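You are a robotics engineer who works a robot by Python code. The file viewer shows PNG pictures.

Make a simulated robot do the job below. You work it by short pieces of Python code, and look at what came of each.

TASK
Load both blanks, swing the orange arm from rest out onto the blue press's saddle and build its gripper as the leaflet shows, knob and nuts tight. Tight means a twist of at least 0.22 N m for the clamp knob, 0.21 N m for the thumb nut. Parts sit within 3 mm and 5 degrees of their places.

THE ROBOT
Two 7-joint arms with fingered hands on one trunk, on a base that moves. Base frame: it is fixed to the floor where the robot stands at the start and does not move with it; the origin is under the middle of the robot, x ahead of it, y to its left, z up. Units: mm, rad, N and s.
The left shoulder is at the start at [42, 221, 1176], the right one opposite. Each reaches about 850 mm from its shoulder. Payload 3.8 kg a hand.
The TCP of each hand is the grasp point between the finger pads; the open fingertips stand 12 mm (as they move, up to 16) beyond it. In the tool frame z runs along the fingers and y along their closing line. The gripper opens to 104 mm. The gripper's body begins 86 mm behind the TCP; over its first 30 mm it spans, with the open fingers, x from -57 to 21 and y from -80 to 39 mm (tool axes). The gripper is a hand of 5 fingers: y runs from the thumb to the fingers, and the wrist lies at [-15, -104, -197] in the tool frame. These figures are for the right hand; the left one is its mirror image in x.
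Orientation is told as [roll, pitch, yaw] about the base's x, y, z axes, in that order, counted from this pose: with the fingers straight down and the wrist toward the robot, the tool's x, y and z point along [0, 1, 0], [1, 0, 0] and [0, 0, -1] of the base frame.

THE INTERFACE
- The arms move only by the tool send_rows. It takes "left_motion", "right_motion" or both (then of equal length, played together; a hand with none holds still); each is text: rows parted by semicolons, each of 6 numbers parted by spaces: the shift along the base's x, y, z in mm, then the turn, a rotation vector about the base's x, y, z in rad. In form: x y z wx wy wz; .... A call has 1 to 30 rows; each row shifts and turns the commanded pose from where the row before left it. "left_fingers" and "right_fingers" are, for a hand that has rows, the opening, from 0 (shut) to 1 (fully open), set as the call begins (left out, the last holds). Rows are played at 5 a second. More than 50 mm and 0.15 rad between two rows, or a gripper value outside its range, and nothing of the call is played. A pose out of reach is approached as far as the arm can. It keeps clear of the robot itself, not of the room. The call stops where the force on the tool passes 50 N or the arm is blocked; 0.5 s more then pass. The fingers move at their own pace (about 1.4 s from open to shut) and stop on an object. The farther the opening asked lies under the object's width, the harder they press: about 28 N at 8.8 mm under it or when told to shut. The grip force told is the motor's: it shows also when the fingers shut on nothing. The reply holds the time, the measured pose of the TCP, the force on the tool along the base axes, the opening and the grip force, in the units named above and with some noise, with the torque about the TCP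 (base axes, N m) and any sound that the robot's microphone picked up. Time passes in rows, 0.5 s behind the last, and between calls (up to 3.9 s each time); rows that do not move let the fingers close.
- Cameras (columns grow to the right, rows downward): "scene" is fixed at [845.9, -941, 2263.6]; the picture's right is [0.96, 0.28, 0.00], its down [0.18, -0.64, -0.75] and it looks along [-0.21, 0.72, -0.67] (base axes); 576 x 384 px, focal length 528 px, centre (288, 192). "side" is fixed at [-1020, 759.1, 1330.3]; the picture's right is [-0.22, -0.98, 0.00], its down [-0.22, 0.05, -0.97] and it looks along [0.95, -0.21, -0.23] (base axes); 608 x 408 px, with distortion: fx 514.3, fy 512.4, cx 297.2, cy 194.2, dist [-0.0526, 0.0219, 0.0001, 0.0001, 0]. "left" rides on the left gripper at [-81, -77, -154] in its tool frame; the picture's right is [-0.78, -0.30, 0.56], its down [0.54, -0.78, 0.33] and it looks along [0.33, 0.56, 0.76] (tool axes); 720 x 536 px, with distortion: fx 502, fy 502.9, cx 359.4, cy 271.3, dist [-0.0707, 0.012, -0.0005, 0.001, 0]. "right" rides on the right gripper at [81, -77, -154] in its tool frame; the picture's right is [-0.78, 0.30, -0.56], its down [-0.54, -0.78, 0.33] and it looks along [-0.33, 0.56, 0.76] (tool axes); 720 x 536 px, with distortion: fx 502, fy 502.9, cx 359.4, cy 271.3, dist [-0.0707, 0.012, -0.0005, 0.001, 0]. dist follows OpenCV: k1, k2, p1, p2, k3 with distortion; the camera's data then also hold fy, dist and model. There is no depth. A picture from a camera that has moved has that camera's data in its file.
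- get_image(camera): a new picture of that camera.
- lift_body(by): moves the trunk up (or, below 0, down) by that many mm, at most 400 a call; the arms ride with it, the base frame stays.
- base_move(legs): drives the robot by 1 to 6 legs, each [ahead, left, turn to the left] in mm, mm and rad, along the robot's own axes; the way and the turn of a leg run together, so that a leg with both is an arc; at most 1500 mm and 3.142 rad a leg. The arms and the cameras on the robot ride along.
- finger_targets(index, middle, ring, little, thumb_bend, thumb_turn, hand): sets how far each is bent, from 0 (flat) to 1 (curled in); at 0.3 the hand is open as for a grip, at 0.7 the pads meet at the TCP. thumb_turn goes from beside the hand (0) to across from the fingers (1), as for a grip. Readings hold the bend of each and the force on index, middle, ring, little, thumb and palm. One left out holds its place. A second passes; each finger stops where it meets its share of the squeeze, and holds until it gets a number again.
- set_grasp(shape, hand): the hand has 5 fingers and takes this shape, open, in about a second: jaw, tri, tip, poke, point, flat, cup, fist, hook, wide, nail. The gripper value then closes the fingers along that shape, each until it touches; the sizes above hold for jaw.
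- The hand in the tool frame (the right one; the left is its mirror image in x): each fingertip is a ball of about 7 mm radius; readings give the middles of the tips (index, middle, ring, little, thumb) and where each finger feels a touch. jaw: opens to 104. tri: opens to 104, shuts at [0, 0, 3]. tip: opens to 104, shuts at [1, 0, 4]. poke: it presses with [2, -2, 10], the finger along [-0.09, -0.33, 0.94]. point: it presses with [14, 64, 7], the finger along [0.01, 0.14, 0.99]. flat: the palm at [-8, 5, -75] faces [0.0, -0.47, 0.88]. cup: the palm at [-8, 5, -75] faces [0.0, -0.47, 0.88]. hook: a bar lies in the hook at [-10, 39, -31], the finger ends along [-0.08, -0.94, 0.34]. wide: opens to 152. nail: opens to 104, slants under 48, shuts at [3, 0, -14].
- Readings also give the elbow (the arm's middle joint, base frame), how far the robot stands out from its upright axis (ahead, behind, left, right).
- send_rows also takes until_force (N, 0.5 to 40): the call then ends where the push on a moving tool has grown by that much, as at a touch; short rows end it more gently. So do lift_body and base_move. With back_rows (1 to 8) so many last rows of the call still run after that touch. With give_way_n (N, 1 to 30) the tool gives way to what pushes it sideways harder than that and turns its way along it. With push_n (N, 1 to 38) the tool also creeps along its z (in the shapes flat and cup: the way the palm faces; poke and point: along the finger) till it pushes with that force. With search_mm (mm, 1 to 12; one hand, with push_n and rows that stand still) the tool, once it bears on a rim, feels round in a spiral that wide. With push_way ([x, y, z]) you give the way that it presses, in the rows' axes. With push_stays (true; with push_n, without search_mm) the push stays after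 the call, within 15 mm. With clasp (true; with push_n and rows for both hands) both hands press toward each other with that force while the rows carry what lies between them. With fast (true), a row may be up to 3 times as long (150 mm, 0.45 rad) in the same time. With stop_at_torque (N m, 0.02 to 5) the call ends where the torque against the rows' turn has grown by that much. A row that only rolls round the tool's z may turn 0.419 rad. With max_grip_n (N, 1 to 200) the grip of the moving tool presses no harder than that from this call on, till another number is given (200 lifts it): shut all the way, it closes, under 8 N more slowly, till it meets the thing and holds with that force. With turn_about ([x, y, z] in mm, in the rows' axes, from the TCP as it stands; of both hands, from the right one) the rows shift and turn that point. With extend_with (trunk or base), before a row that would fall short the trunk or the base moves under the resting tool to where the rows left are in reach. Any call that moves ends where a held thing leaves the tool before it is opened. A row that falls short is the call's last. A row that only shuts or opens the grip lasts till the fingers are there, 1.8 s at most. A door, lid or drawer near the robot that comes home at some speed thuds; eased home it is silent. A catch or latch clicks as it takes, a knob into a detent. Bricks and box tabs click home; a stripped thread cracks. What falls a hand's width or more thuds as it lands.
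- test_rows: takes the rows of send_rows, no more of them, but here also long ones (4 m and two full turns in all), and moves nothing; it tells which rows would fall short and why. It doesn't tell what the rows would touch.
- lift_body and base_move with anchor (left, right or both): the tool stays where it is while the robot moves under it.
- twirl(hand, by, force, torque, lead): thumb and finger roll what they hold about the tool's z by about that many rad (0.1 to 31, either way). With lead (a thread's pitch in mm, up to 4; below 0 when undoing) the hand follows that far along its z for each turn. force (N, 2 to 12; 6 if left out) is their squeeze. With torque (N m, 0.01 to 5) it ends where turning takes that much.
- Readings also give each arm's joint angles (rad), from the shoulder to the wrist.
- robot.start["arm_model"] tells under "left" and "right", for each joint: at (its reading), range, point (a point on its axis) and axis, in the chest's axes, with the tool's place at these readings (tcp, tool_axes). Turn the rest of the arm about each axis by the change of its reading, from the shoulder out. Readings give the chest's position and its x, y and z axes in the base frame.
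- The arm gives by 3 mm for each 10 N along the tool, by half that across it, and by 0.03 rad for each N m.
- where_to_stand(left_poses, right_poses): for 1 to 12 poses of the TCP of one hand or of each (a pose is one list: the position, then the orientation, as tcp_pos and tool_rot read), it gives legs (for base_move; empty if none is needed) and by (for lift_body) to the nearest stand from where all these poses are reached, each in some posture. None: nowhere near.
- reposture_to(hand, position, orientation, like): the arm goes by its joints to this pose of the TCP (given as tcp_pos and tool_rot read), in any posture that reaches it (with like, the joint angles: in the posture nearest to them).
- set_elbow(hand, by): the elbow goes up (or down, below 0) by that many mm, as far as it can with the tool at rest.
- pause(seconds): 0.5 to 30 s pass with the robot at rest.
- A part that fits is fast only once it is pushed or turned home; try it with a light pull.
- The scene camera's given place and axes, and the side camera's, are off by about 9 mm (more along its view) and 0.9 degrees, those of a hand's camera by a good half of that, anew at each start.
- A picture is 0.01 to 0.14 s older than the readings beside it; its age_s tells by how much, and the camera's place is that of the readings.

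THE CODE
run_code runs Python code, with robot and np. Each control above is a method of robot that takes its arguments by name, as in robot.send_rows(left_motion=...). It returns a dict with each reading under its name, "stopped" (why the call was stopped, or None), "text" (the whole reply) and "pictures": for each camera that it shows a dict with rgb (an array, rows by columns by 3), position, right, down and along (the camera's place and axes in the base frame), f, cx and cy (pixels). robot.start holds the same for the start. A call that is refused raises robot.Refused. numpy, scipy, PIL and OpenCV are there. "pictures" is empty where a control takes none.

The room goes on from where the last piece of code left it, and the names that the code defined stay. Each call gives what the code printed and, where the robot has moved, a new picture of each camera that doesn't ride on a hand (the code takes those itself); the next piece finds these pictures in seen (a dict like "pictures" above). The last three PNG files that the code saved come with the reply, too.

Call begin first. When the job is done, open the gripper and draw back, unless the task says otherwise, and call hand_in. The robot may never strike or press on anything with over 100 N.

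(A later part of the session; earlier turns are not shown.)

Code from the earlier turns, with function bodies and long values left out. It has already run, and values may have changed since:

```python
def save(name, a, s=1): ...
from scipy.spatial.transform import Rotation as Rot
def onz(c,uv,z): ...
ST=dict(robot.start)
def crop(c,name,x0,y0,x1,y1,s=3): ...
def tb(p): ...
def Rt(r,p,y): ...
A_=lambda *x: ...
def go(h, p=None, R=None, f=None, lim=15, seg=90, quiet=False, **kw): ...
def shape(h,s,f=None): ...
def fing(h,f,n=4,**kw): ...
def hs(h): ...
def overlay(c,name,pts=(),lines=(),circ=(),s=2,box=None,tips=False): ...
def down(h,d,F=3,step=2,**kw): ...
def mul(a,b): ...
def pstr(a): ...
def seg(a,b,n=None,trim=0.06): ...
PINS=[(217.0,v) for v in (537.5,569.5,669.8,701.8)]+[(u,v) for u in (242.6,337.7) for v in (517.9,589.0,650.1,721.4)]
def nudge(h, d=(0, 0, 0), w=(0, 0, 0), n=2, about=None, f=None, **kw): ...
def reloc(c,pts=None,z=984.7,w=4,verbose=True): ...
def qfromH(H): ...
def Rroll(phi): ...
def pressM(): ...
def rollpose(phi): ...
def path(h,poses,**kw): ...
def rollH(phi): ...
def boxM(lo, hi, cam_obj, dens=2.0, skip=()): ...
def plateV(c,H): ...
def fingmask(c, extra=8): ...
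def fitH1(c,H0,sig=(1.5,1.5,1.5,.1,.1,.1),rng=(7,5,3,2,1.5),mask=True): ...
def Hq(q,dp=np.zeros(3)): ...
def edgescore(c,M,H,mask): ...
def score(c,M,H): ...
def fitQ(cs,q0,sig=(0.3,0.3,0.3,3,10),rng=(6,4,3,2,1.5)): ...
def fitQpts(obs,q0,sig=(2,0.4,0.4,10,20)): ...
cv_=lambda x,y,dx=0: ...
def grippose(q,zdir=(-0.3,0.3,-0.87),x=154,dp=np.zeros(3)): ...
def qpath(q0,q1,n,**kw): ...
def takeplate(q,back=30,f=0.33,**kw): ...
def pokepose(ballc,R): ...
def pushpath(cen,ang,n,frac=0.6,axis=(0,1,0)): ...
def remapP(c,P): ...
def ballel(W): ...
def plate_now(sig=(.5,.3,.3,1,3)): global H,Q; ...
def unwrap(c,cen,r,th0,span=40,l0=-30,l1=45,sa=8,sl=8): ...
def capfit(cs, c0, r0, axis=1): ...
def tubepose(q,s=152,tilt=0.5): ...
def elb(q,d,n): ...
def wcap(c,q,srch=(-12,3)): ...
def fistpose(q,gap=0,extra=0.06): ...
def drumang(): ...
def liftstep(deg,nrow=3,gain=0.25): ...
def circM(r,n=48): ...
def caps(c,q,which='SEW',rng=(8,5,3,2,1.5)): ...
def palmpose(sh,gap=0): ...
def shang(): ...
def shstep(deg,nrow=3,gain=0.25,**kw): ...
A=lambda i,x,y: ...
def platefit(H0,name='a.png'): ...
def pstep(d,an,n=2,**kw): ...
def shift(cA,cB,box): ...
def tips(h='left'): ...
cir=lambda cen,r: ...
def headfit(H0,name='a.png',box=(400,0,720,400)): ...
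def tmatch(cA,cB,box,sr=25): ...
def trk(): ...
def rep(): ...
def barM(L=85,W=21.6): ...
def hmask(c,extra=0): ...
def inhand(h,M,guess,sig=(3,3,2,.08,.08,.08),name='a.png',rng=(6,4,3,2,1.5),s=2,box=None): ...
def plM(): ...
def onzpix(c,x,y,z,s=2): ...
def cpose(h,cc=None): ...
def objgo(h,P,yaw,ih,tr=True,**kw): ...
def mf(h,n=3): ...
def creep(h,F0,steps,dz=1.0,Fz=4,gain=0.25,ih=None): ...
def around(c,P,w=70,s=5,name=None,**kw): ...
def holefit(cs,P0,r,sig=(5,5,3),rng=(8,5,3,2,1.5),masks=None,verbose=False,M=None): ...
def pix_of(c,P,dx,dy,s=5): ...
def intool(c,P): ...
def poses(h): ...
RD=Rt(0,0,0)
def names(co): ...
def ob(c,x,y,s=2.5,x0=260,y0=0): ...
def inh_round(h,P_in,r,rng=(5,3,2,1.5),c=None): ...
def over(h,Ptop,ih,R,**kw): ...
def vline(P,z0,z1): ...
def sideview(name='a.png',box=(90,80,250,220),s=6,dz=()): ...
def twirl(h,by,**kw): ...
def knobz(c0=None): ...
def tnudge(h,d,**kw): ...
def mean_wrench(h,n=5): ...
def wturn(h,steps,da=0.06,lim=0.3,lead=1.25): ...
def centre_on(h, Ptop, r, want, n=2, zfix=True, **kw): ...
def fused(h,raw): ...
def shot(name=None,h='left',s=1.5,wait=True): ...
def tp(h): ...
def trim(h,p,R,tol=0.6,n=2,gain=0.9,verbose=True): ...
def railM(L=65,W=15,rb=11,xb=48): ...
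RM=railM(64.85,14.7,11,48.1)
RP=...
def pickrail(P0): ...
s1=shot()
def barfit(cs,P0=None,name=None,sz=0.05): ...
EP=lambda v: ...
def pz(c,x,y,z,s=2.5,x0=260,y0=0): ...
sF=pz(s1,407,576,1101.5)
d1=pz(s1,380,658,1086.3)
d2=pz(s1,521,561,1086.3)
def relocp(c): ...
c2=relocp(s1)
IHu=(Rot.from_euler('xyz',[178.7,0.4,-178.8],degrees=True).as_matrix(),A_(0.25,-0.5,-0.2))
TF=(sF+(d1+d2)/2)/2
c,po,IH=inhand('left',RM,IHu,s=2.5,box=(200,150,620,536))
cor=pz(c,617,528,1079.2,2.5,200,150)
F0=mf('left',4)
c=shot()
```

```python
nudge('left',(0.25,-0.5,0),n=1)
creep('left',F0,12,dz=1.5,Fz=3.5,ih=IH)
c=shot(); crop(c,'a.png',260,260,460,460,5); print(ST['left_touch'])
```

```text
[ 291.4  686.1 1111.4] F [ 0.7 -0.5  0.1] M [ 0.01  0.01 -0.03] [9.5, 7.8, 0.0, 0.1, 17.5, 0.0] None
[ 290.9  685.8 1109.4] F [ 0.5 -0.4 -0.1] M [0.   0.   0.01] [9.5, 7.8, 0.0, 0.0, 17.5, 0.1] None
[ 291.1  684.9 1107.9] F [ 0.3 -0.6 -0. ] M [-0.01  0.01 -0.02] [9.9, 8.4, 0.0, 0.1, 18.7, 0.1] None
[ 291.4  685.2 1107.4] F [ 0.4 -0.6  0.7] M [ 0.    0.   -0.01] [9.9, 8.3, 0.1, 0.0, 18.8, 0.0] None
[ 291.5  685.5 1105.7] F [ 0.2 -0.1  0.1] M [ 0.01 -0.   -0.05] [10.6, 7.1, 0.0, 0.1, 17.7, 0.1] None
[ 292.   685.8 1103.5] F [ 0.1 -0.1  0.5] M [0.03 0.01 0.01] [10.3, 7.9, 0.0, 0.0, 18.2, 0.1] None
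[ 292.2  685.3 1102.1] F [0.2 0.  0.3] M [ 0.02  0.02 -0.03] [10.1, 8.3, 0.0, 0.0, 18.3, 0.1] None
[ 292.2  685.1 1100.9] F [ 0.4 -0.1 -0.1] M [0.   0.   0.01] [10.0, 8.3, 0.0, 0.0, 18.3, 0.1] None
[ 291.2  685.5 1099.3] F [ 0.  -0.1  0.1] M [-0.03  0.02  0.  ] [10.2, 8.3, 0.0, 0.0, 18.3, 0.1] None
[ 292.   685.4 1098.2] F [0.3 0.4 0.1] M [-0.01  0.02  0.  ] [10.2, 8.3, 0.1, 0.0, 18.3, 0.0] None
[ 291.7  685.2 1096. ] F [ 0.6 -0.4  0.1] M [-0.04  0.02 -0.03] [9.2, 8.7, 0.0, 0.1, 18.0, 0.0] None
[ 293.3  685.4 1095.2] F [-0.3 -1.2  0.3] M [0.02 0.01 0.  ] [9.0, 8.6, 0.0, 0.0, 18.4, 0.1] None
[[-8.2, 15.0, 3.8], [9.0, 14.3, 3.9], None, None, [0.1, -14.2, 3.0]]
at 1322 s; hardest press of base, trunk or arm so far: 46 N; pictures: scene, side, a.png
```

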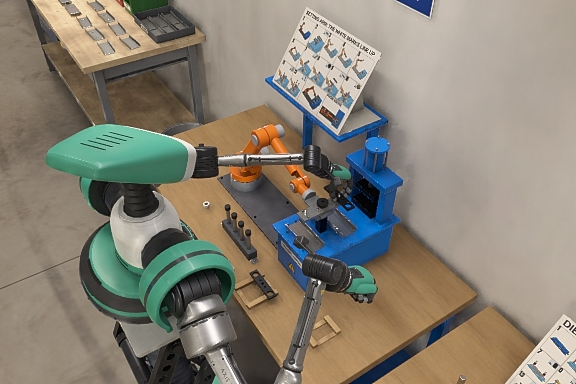

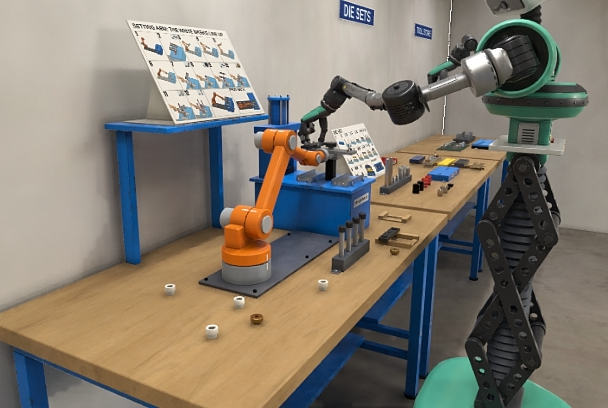

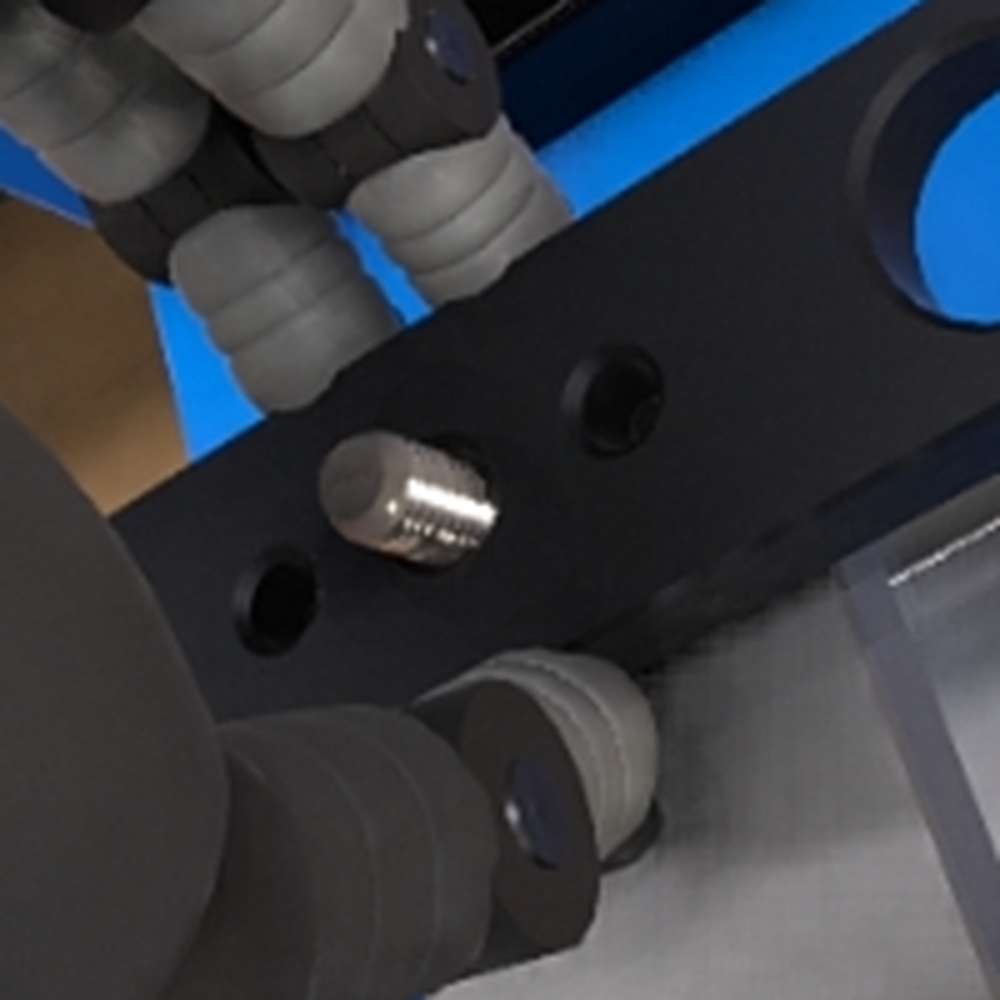

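```python
F_=creep('left',F0,7,dz=1.0,Fz=2.0,ih=IH); print(ST['left_touch'])
c=shot(); crop(c,'a.png',260,260,460,460,5)
```

```text
[ 292.2  685.4 1093.9] F [-0.4 -0.6  0.5] M [-0.01 -0.02 -0.01] [8.8, 7.3, 0.1, 0.0, 16.7, 0.1] None
[ 292.4  685.3 1093.8] F [-0.2 -0.1  1.6] M [-0.05 -0.    0.01] [9.1, 7.1, 0.0, 0.0, 17.7, 0.0] None
[ 292.5  685.2 1093.6] F [-0.2 -0.2  3.1] M [-0.08 -0.02 -0.02] [9.3, 7.4, 0.0, 0.0, 19.8, 0.1] None
[[-9.3, 16.1, 4.5], [8.5, 14.9, 3.5], None, None, [-1.1, -16.9, 4.8]]
at 1326 s; hardest press of base, trunk or arm so far: 46 N; pictures: scene, side, a.png
```

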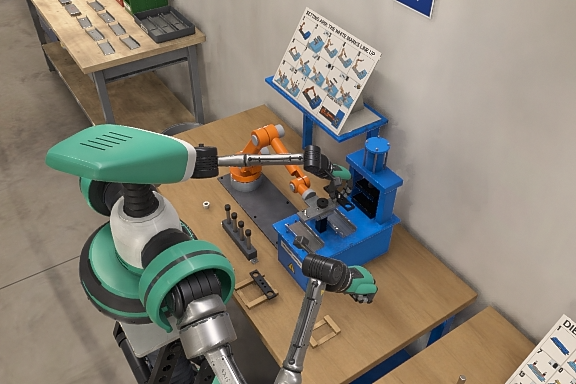

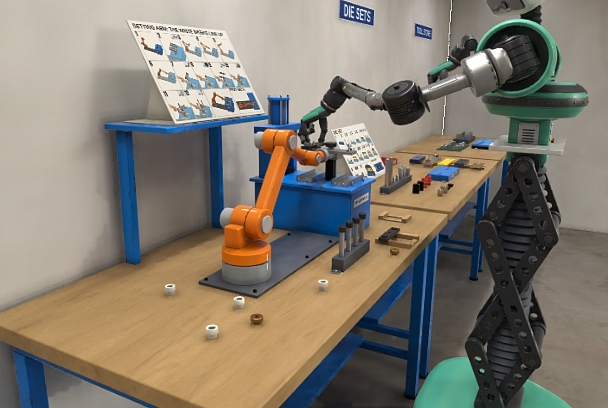

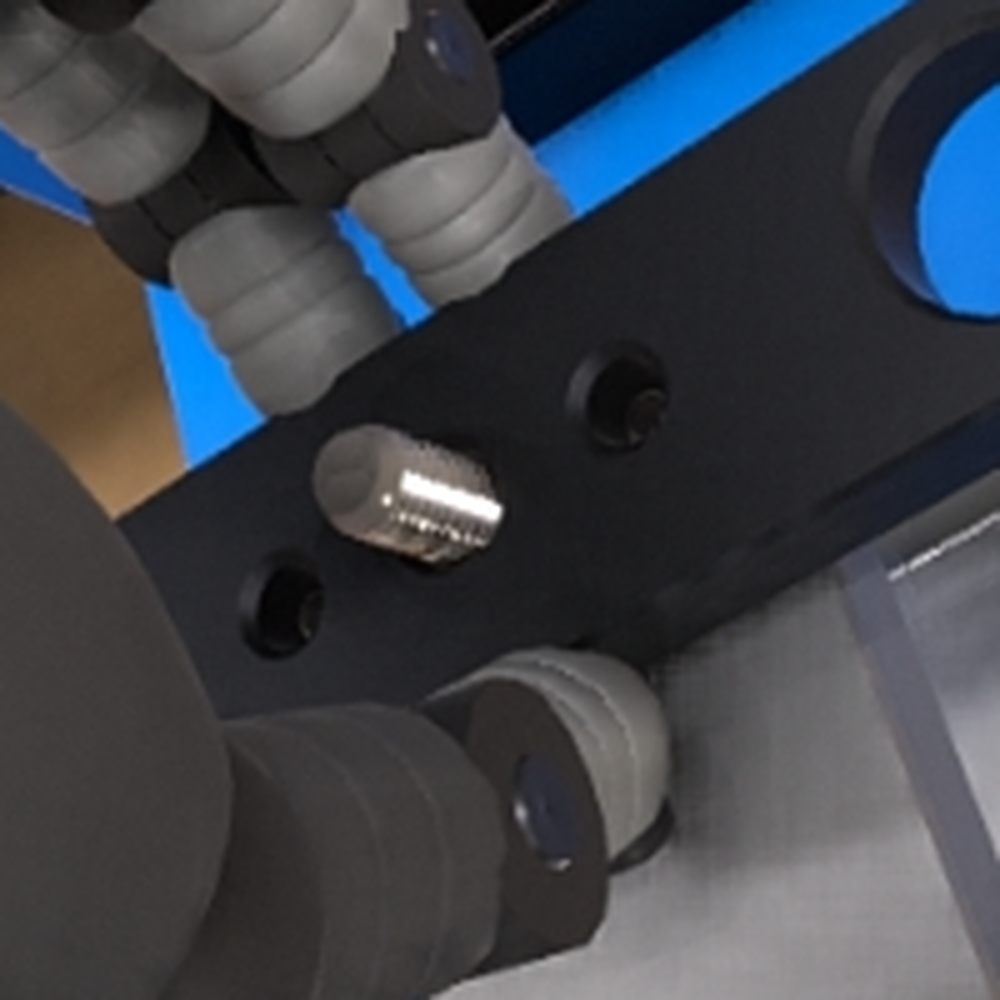

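```python
nudge('left',(0,0,2.2),n=1)
fing('left',0.0,n=3,max_grip_n=2); fing('left',0.39,n=3); hs('left')
nudge('left',(0,0,45),n=6); c=shot(); crop(c,'a.png',260,200,620,500,3); hs('left')
```

```text
left p [ 290.5  684.9 1094. ] F [ 0.5 -0.2 -0.4] M [ 0.01 -0.02  0.  ] w 38.7 g 0.0 ff [0.0, 0.1, 0.1, 0.0, 0.1, 0.1] stop None
left p [ 292.   685.4 1137.8] F [0.4 0.  0.3] M [0. 0. 0.] w 38.7 g 0.0 ff [0.0, 0.0, 0.0, 0.0, 0.0, 0.0] stop None
at 1331 s; hardest press of base, trunk or arm so far: 46 N; pictures: scene, side, a.png
```

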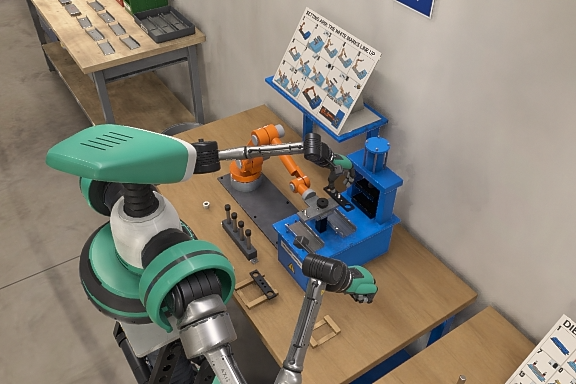

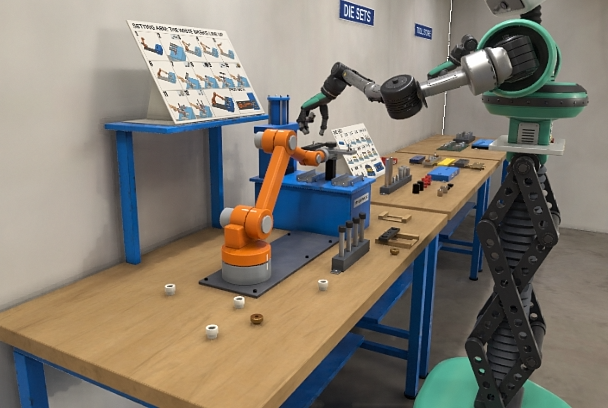

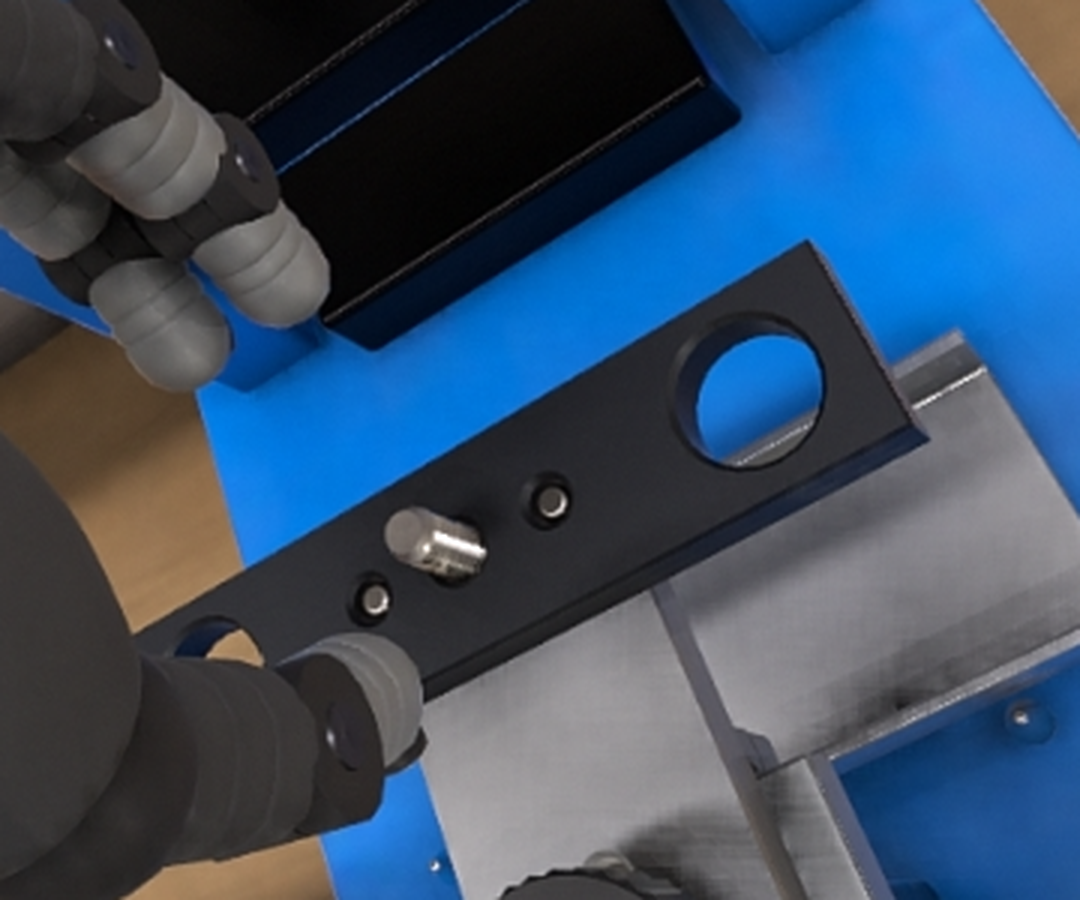

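```python
go('left',(278,400,1145),RD,step=30,quiet=True); fing('left',0.43,n=2)
go('left',(278,396,950),RD,step=30,quiet=True)
po,IH=pickrail(RP[1])
```

```text
left at [279.7 401.9 870. ] err 5.8 0.007 clear (83, 'wrist-box5') elb [ -21.  166. 1166.] q [0.471, 0.724, -1.346, 1.909, -0.024, -1.171, 1.417]
left at [278.6 392.1 843.8] err 4.2 0.001 clear (71, 'wrist-box5') elb [ -16.  161. 1158.] q [0.431, 0.705, -1.361, 1.843, -0.084, -1.115, 1.445]
fit pos [277.91 396.15 825.63] rpy(deg) [-0.04  0.01  0.15] n 184 / 276 med 0.50
off [ -0.8   4.5 -17.9]
left p [278.2 396.9 825.1] F [-0.4 -0.5 -0.6] M [-0.    0.04  0.04] w 42.5 g 0.0 ff [0.0, 0.0, 0.0, 0.0, 0.1, 0.1] stop None
fit pos [278.31 395.84 825.64] rpy(deg) [-0.04  0.01  0.02] n 168 / 276 med 0.39
pos [ 0.18 -0.38 -0.67] rpy(deg) [-179.95   -0.13  179.94] [[286.7, 425.9, 821.5], [269.0, 426.1, 820.2], [277.9, 367.4, 822.9]]
at 1346 s; hardest press of base, trunk or arm so far: 46 N; pictures: scene, side, a.png
```

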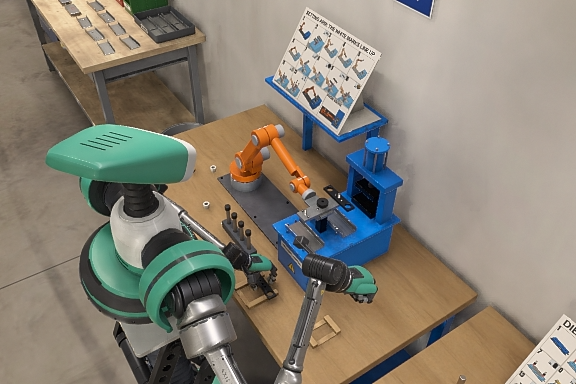

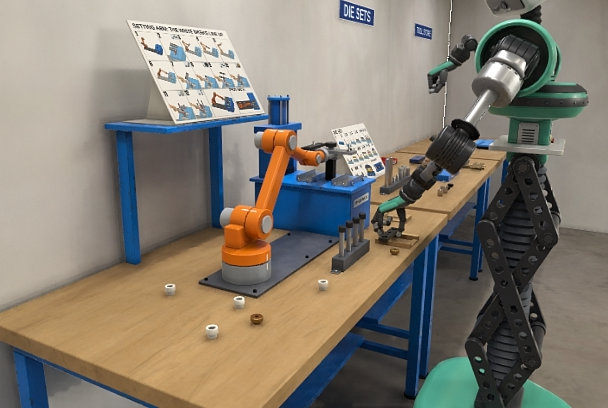

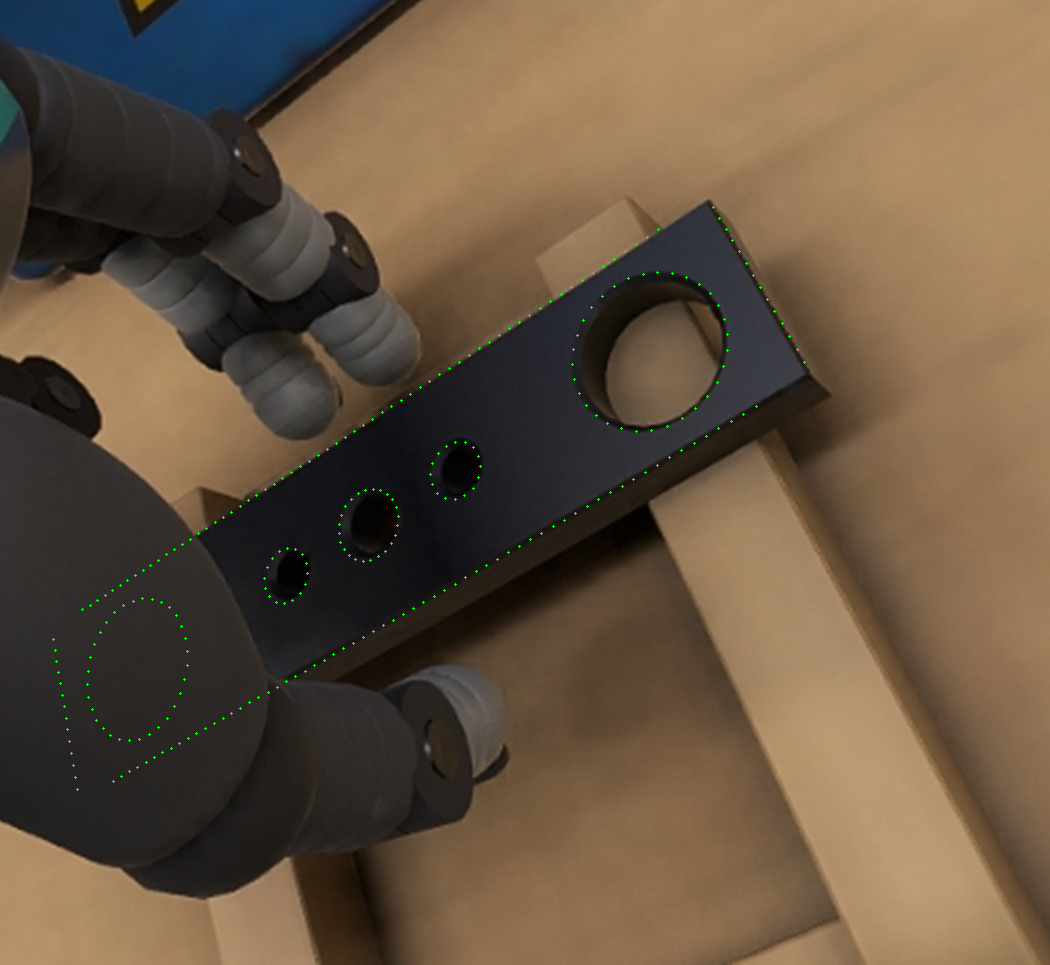

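```python
fing('left',0.0,n=5,max_grip_n=6); fing('left',0.0,n=3,max_grip_n=18); hs('left'); print(ST['left_touch'])
nudge('left',(0,0,20),n=4); c,po,IH=inhand('left',RM,IH,name=None)
go('left',(278,397,1140),RD,step=25,quiet=True)
go('left',(255,503,1135),RD,step=25); s1=shot()
overlay(s1,'a.png',pts=[(*p,984.7) for p in PINS]+EP(553.8)+[(292.6,619.9,1103.2)],s=2.5,box=(260,0,720,536))
c,po,IH=inhand('left',RM,IH,name=None)
```

```text
left p [278.1 397.1 825.4] F [-0.4  1.1  0.3] M [ 0.05 -0.01  0.01] w 21.3 g 18.2 ff [10.3, 7.6, 0.1, 0.0, 17.9, 0.0] stop None
[[-8.7, 14.9, 3.3], [7.7, 14.2, 4.5], None, None, [-0.3, -16.2, 3.0]]
fit pos [279.09 395.15 844.72] rpy(deg) [-2.88 -0.24 -0.5 ] n 138 / 276 med 0.24
in hand pos [-0.56 -0.97 -0.13] rpy(deg) [ 177.15    0.18 -179.47]
left at [ 257.4  504.1 1134.4] err 2.7 0.001 clear (208, 'wrist-orange4') elb [ -34.  238. 1241.] q [0.881, 0.754, -0.958, 2.101, 0.614, -1.574, 1.035]
fit pos [ 256.77  503.46 1134.25] rpy(deg) [-2.81  0.32 -0.45] n 134 / 276 med 0.27
in hand pos [ 0.12 -0.88 -0.03] rpy(deg) [ 177.31   -0.34 -179.5 ]
at 1359 s; hardest press of base, trunk or arm so far: 46 N; pictures: scene, side, a.png
```

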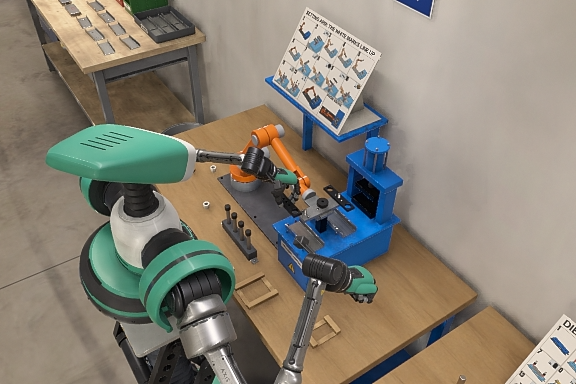

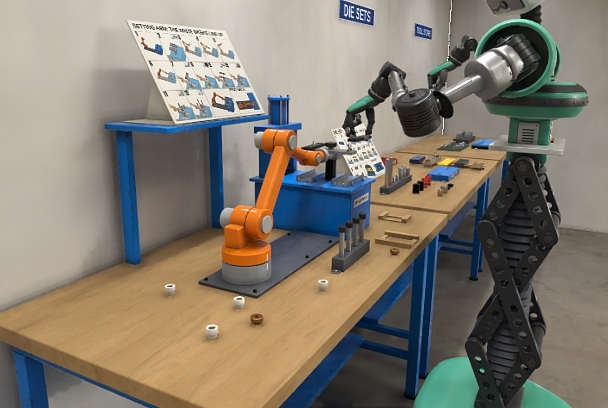

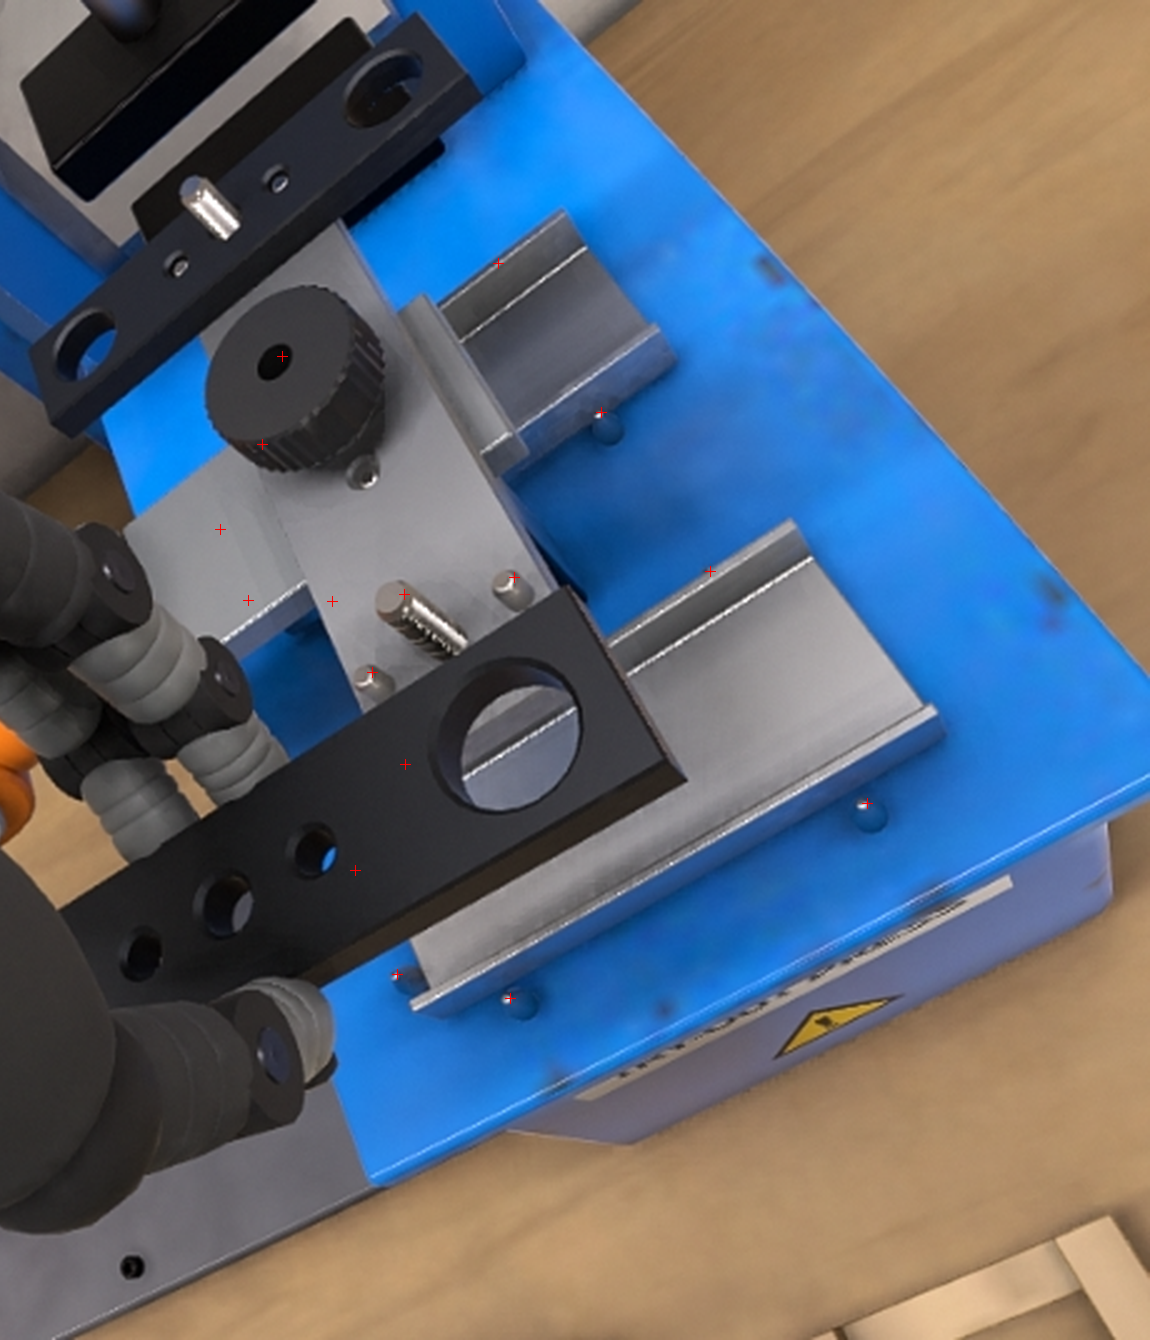

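```python
sN=pz(s1,392,601,1101.5); d1=pz(s1,368,679,1086.3); d2=pz(s1,507,584,1086.3); print(sN,d1,d2,(d1+d2)/2,np.degrees(np.arctan2(*(d2-d1)[[1,0]])))
IHu=(Rot.from_euler('xyz',[178.5,-0.2,-179.5],degrees=True).as_matrix(),A_(-0.1,-0.9,-0.1))
TN=(d1+d2)/2+A_(0.4,0,0)
objgo('left',(TN[0],TN[1],1130),0.006,IHu,tr=False,step=20)
objgo('left',(TN[0],TN[1],1117),0.006,IHu,step=7)
F0=mf('left',4); print(F0)
r=down('left',14,F=2.2,step=1.2); print(pstr(mul(tp('left'),IHu)),mf('left')-F0)
c=shot(); crop(c,'a.png',260,260,460,460,5)
```

```text
[ 290.416  554.165 1101.5  ] [ 275.479  553.154 1086.3  ] [ 307.244  553.549 1086.3  ] [ 291.362  553.351 1086.3  ] 0.7125174949542763
obj pos [ 291.96  553.15 1130.72] rpy(deg) [ 0.01 -0.06  0.56]
trim 2 [ 292.6  554.2 1116.9] err [-1.   0.1  0.1] ang 0.004
obj pos [ 292.75  553.26 1116.93] rpy(deg) [-0.   -0.07  0.63]
[-0.061 -0.067 -0.93 ]
left p [ 290.7  555.4 1104.5] F [-0.7 -0.2 -0.3] M [ 0.01 -0.02  0.03] w 21.8 g 17.9 ff [11.6, 6.7, 0.1, 0.0, 18.8, 0.0] stop None
pos [ 291.33  554.27 1104.22] rpy(deg) [-0.01  0.07  0.52] [ 0.147 -0.23   0.17 ]
at 1368 s; hardest press of base, trunk or arm so far: 46 N; pictures: scene, side, a.png
```

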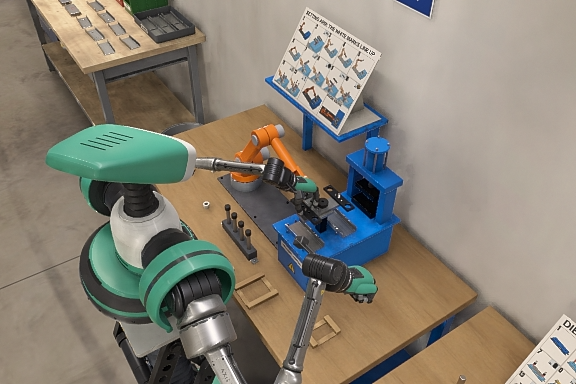

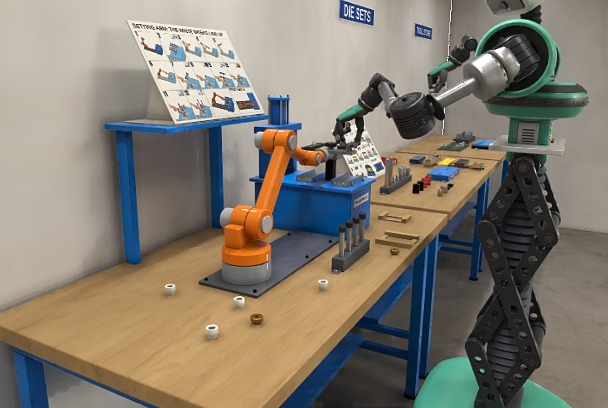

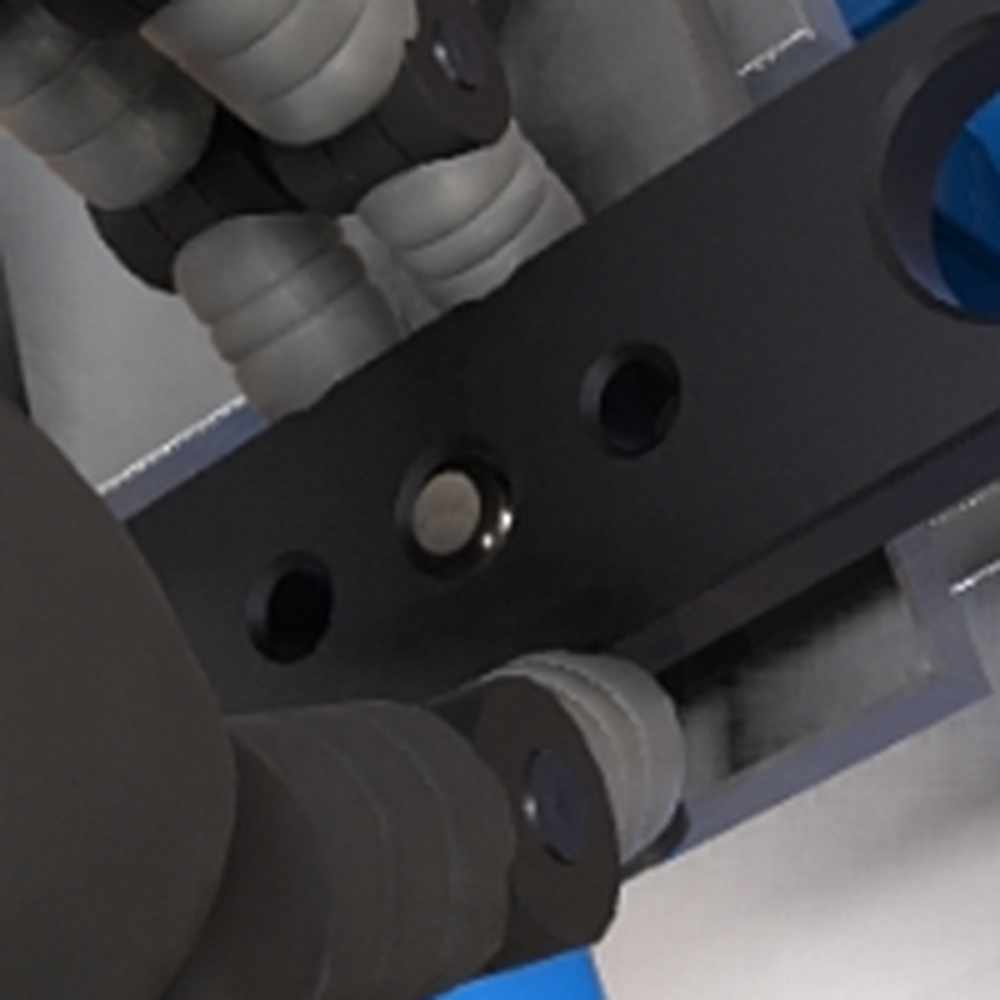

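```python
F_=creep('left',F0,12,dz=1.3,Fz=1.8,ih=IHu); print(ST['left_touch'])
c=shot(); crop(c,'a.png',260,260,460,460,5)
```

```text
[ 291.5  553.3 1102.5] F [-0.  -0.2  0.7] M [-0.01  0.02 -0.02] [10.5, 7.3, 0.1, 0.0, 18.3, 0.1] None
[ 291.7  553.2 1101. ] F [0.2 0.4 0.3] M [ 0.02 -0.01 -0.01] [10.8, 7.5, 0.0, 0.1, 18.0, 0.0] None
[ 291.3  553.3 1100.1] F [ 0.1  0.5 -0.1] M [ 0.01 -0.03 -0.01] [10.7, 7.4, 0.1, 0.1, 18.0, 0.1] None
[ 292.   553.5 1098.7] F [0.1 0.3 0. ] M [-0.01 -0.01  0.01] [10.7, 7.4, 0.0, 0.0, 18.0, 0.0] None
[ 291.   553.  1096.8] F [ 0.   0.5 -0.1] M [ 0.03 -0.04 -0.01] [10.7, 7.3, 0.0, 0.1, 18.0, 0.0] None
[ 291.   552.8 1095.7] F [0.3 0.2 0.2] M [ 0.    0.01 -0.01] [10.8, 7.3, 0.1, 0.1, 18.1, 0.0] None
[ 291.7  552.7 1093.8] F [-0.1  0.3  0.6] M [0.   0.03 0.01] [10.7, 7.4, 0.0, 0.1, 18.1, 0.0] None
[ 291.4  552.9 1093.1] F [ 0.2 -1.   0.3] M [-0.01 -0.02  0.02] [9.9, 8.1, 0.0, 0.0, 18.9, 0.0] None
[ 291.1  553.3 1092.6] F [-0.4 -0.3  2.7] M [ 0.05 -0.03  0.03] [12.8, 8.2, 0.1, 0.1, 18.9, 0.1] None
[[-9.2, 14.9, 6.5], [7.8, 14.4, 3.9], None, None, [0.0, -16.3, 3.1]]
at 1377 s; hardest press of base, trunk or arm so far: 46 N; pictures: scene, side, a.png
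```

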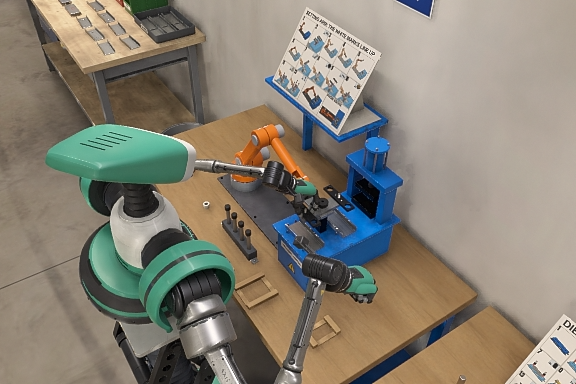

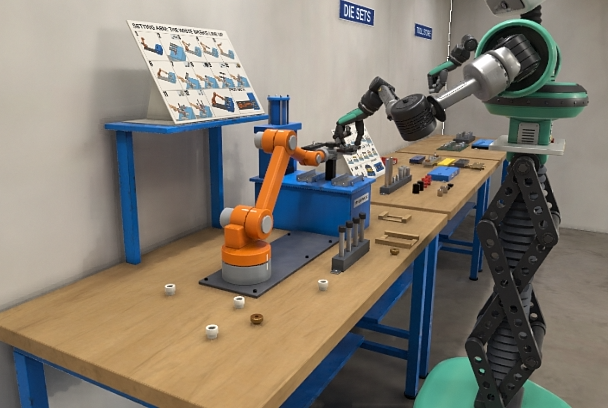

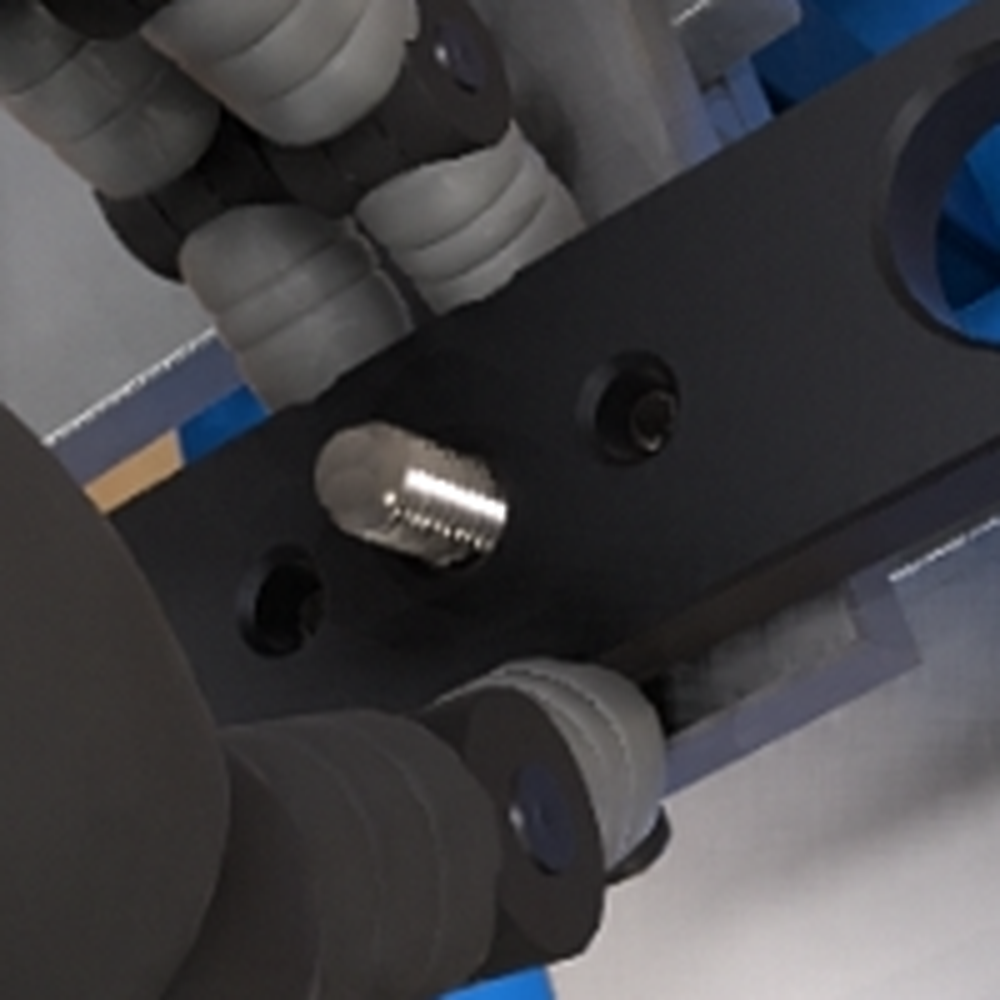

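```python
nudge('left',(0,0,1.8),n=1)
fing('left',0.0,n=3,max_grip_n=2); fing('left',0.365,n=3); hs('left')
nudge('left',(0,0,45),n=6); hs('left'); go('left',(255,520,1140),RD,quiet=True); c=shot(); crop(c,'a.png',260,0,720,460,3)
```

```text
left p [ 291.6  553.7 1093.9] F [ 0.1 -2.1  0.2] M [ 0.03  0.04 -0.01] w 36.5 g 0.0 ff [0.0, 2.4, 0.1, 0.0, 0.1, 0.0] stop None
left p [ 290.5  553.3 1138.2] F [-0.4  0.8 -0.2] M [-0.03 -0.01 -0.04] w 37.0 g 0.1 ff [0.0, 0.0, 0.0, 0.0, 0.0, 0.0] stop None
at 1384 s; hardest press of base, trunk or arm so far: 46 N; pictures: scene, side, a.png
```

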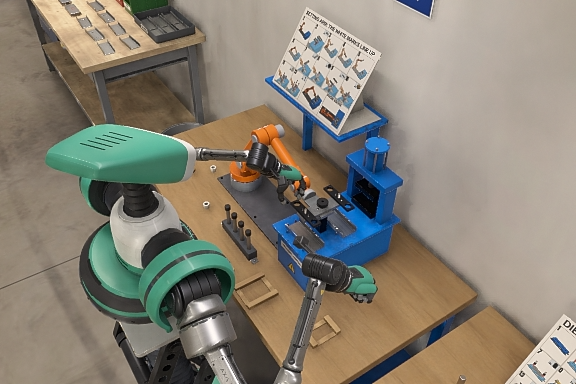

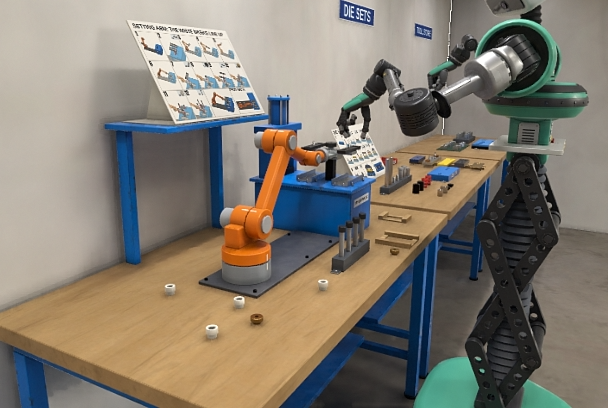

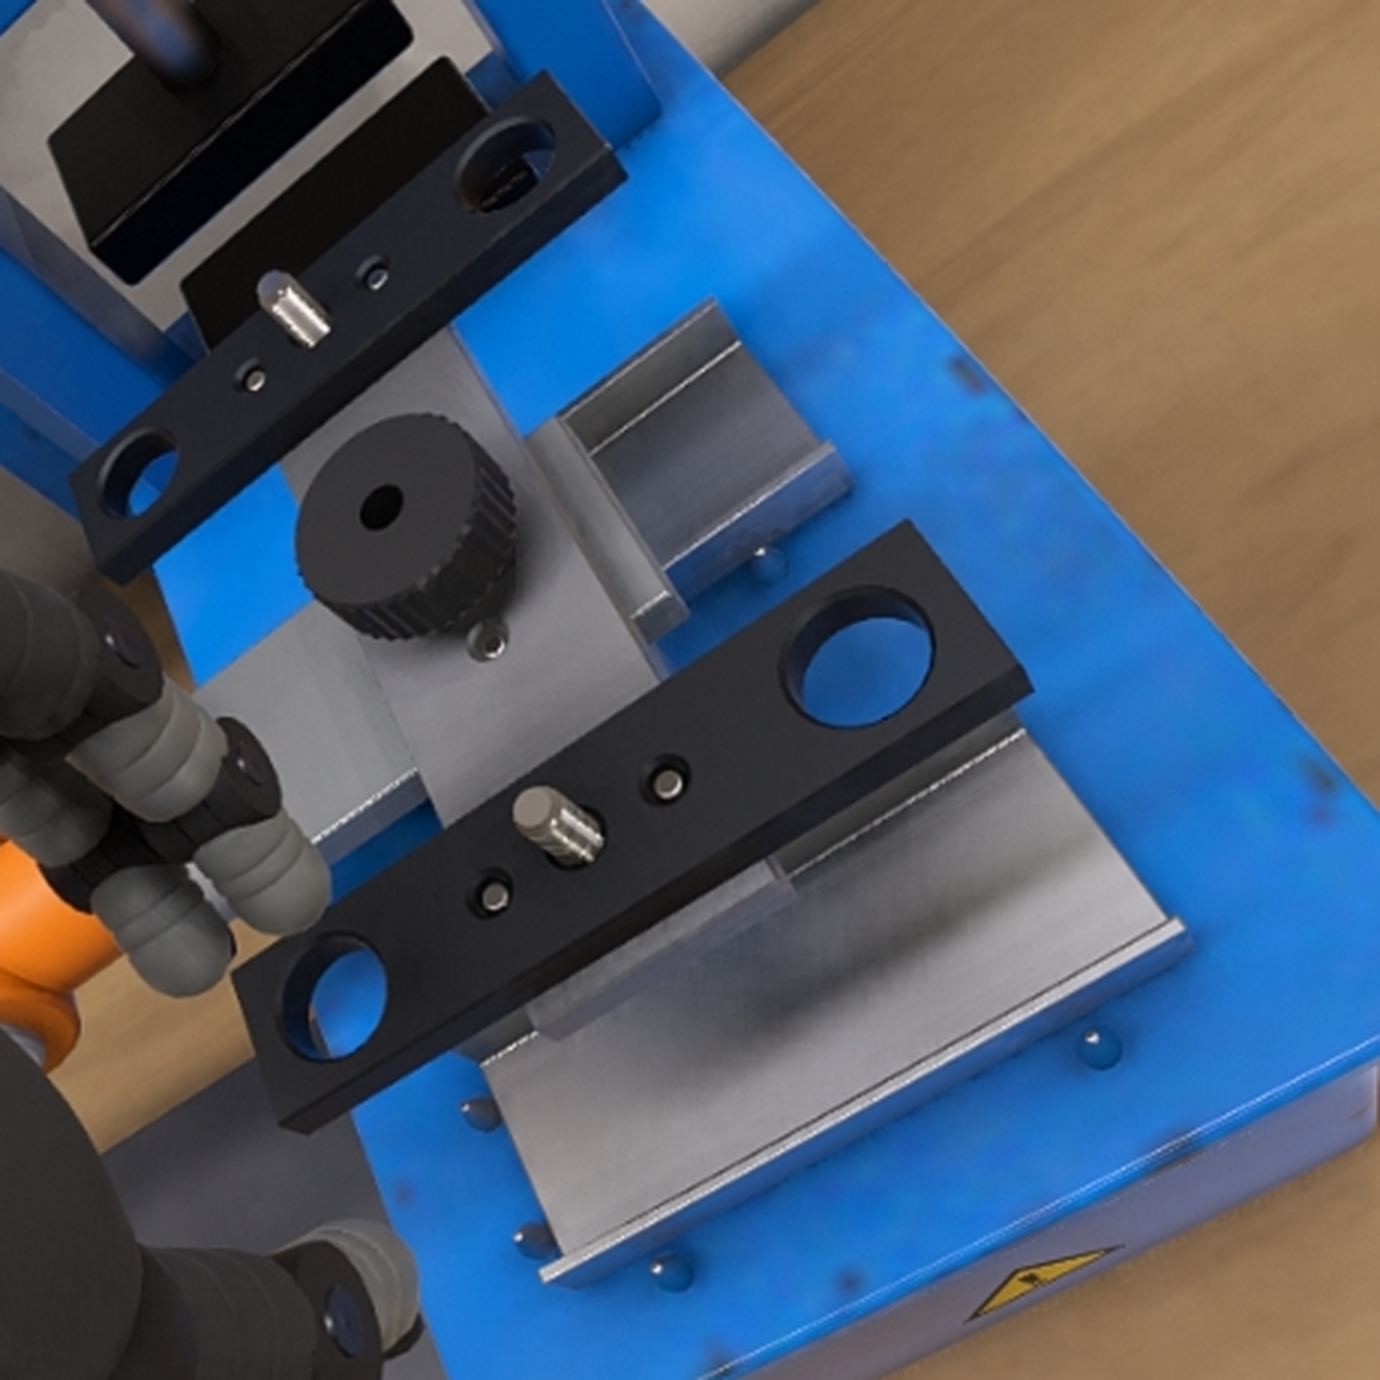

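```python
go('left',(200,350,1130),RD,quiet=True); shape('left','tip',0.42)
N1=A_(157,339,815)
go('left',(160,320,950),RD,quiet=True)
go('left',(135,310,865),Rt(0,-0.25,0.15)); n1=shot()
go('left',(150,325,870),Rt(0.25,0,0.1)); n2=shot()
go('left',(157,339,860),RD); n3=shot()
save('a.png',np.hstack([around(c,N1,55,5.5,circ=[(N1,13.5)],pts=[N1]) for c in (n1,n2,n3)]))
```

```text
left at [ 216.3  399.5 1133.3] err 52.2 0.006 clear (284, 'wrist-orange4') elb [ -96.  168. 1264.] q [0.695, 1.075, -0.874, 2.51, 0.648, -1.578, 1.183]
left at [ 206.1  392.3 1101.8] err 174.3 0.011 clear (272, 'wrist-orange4') elb [-104.  151. 1264.] q [0.613, 1.129, -0.911, 2.508, 0.567, -1.489, 1.199]
left at [137.3 311.2 861.1] err 4.7 0.007 clear (154, 'wrist-box5') elb [-102.   73. 1227.] q [0.063, 1.143, -1.306, 2.096, -0.675, -1.105, 1.951]
left at [149.8 325.3 871. ] err 1.0 0.008 clear (118, 'wrist-box5') elb [ -83.  102. 1199.] q [0.225, 1.004, -1.255, 2.124, -0.188, -1.335, 1.412]
left at [157.7 337.3 859.4] err 2.0 0.006 clear (104, 'wrist-box5') elb [-100.   94. 1228.] q [0.204, 1.126, -1.218, 2.089, -0.148, -0.932, 1.506]
at 1398 s; hardest press of base, trunk or arm so far: 46 N; pictures: scene, side, a.png
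```

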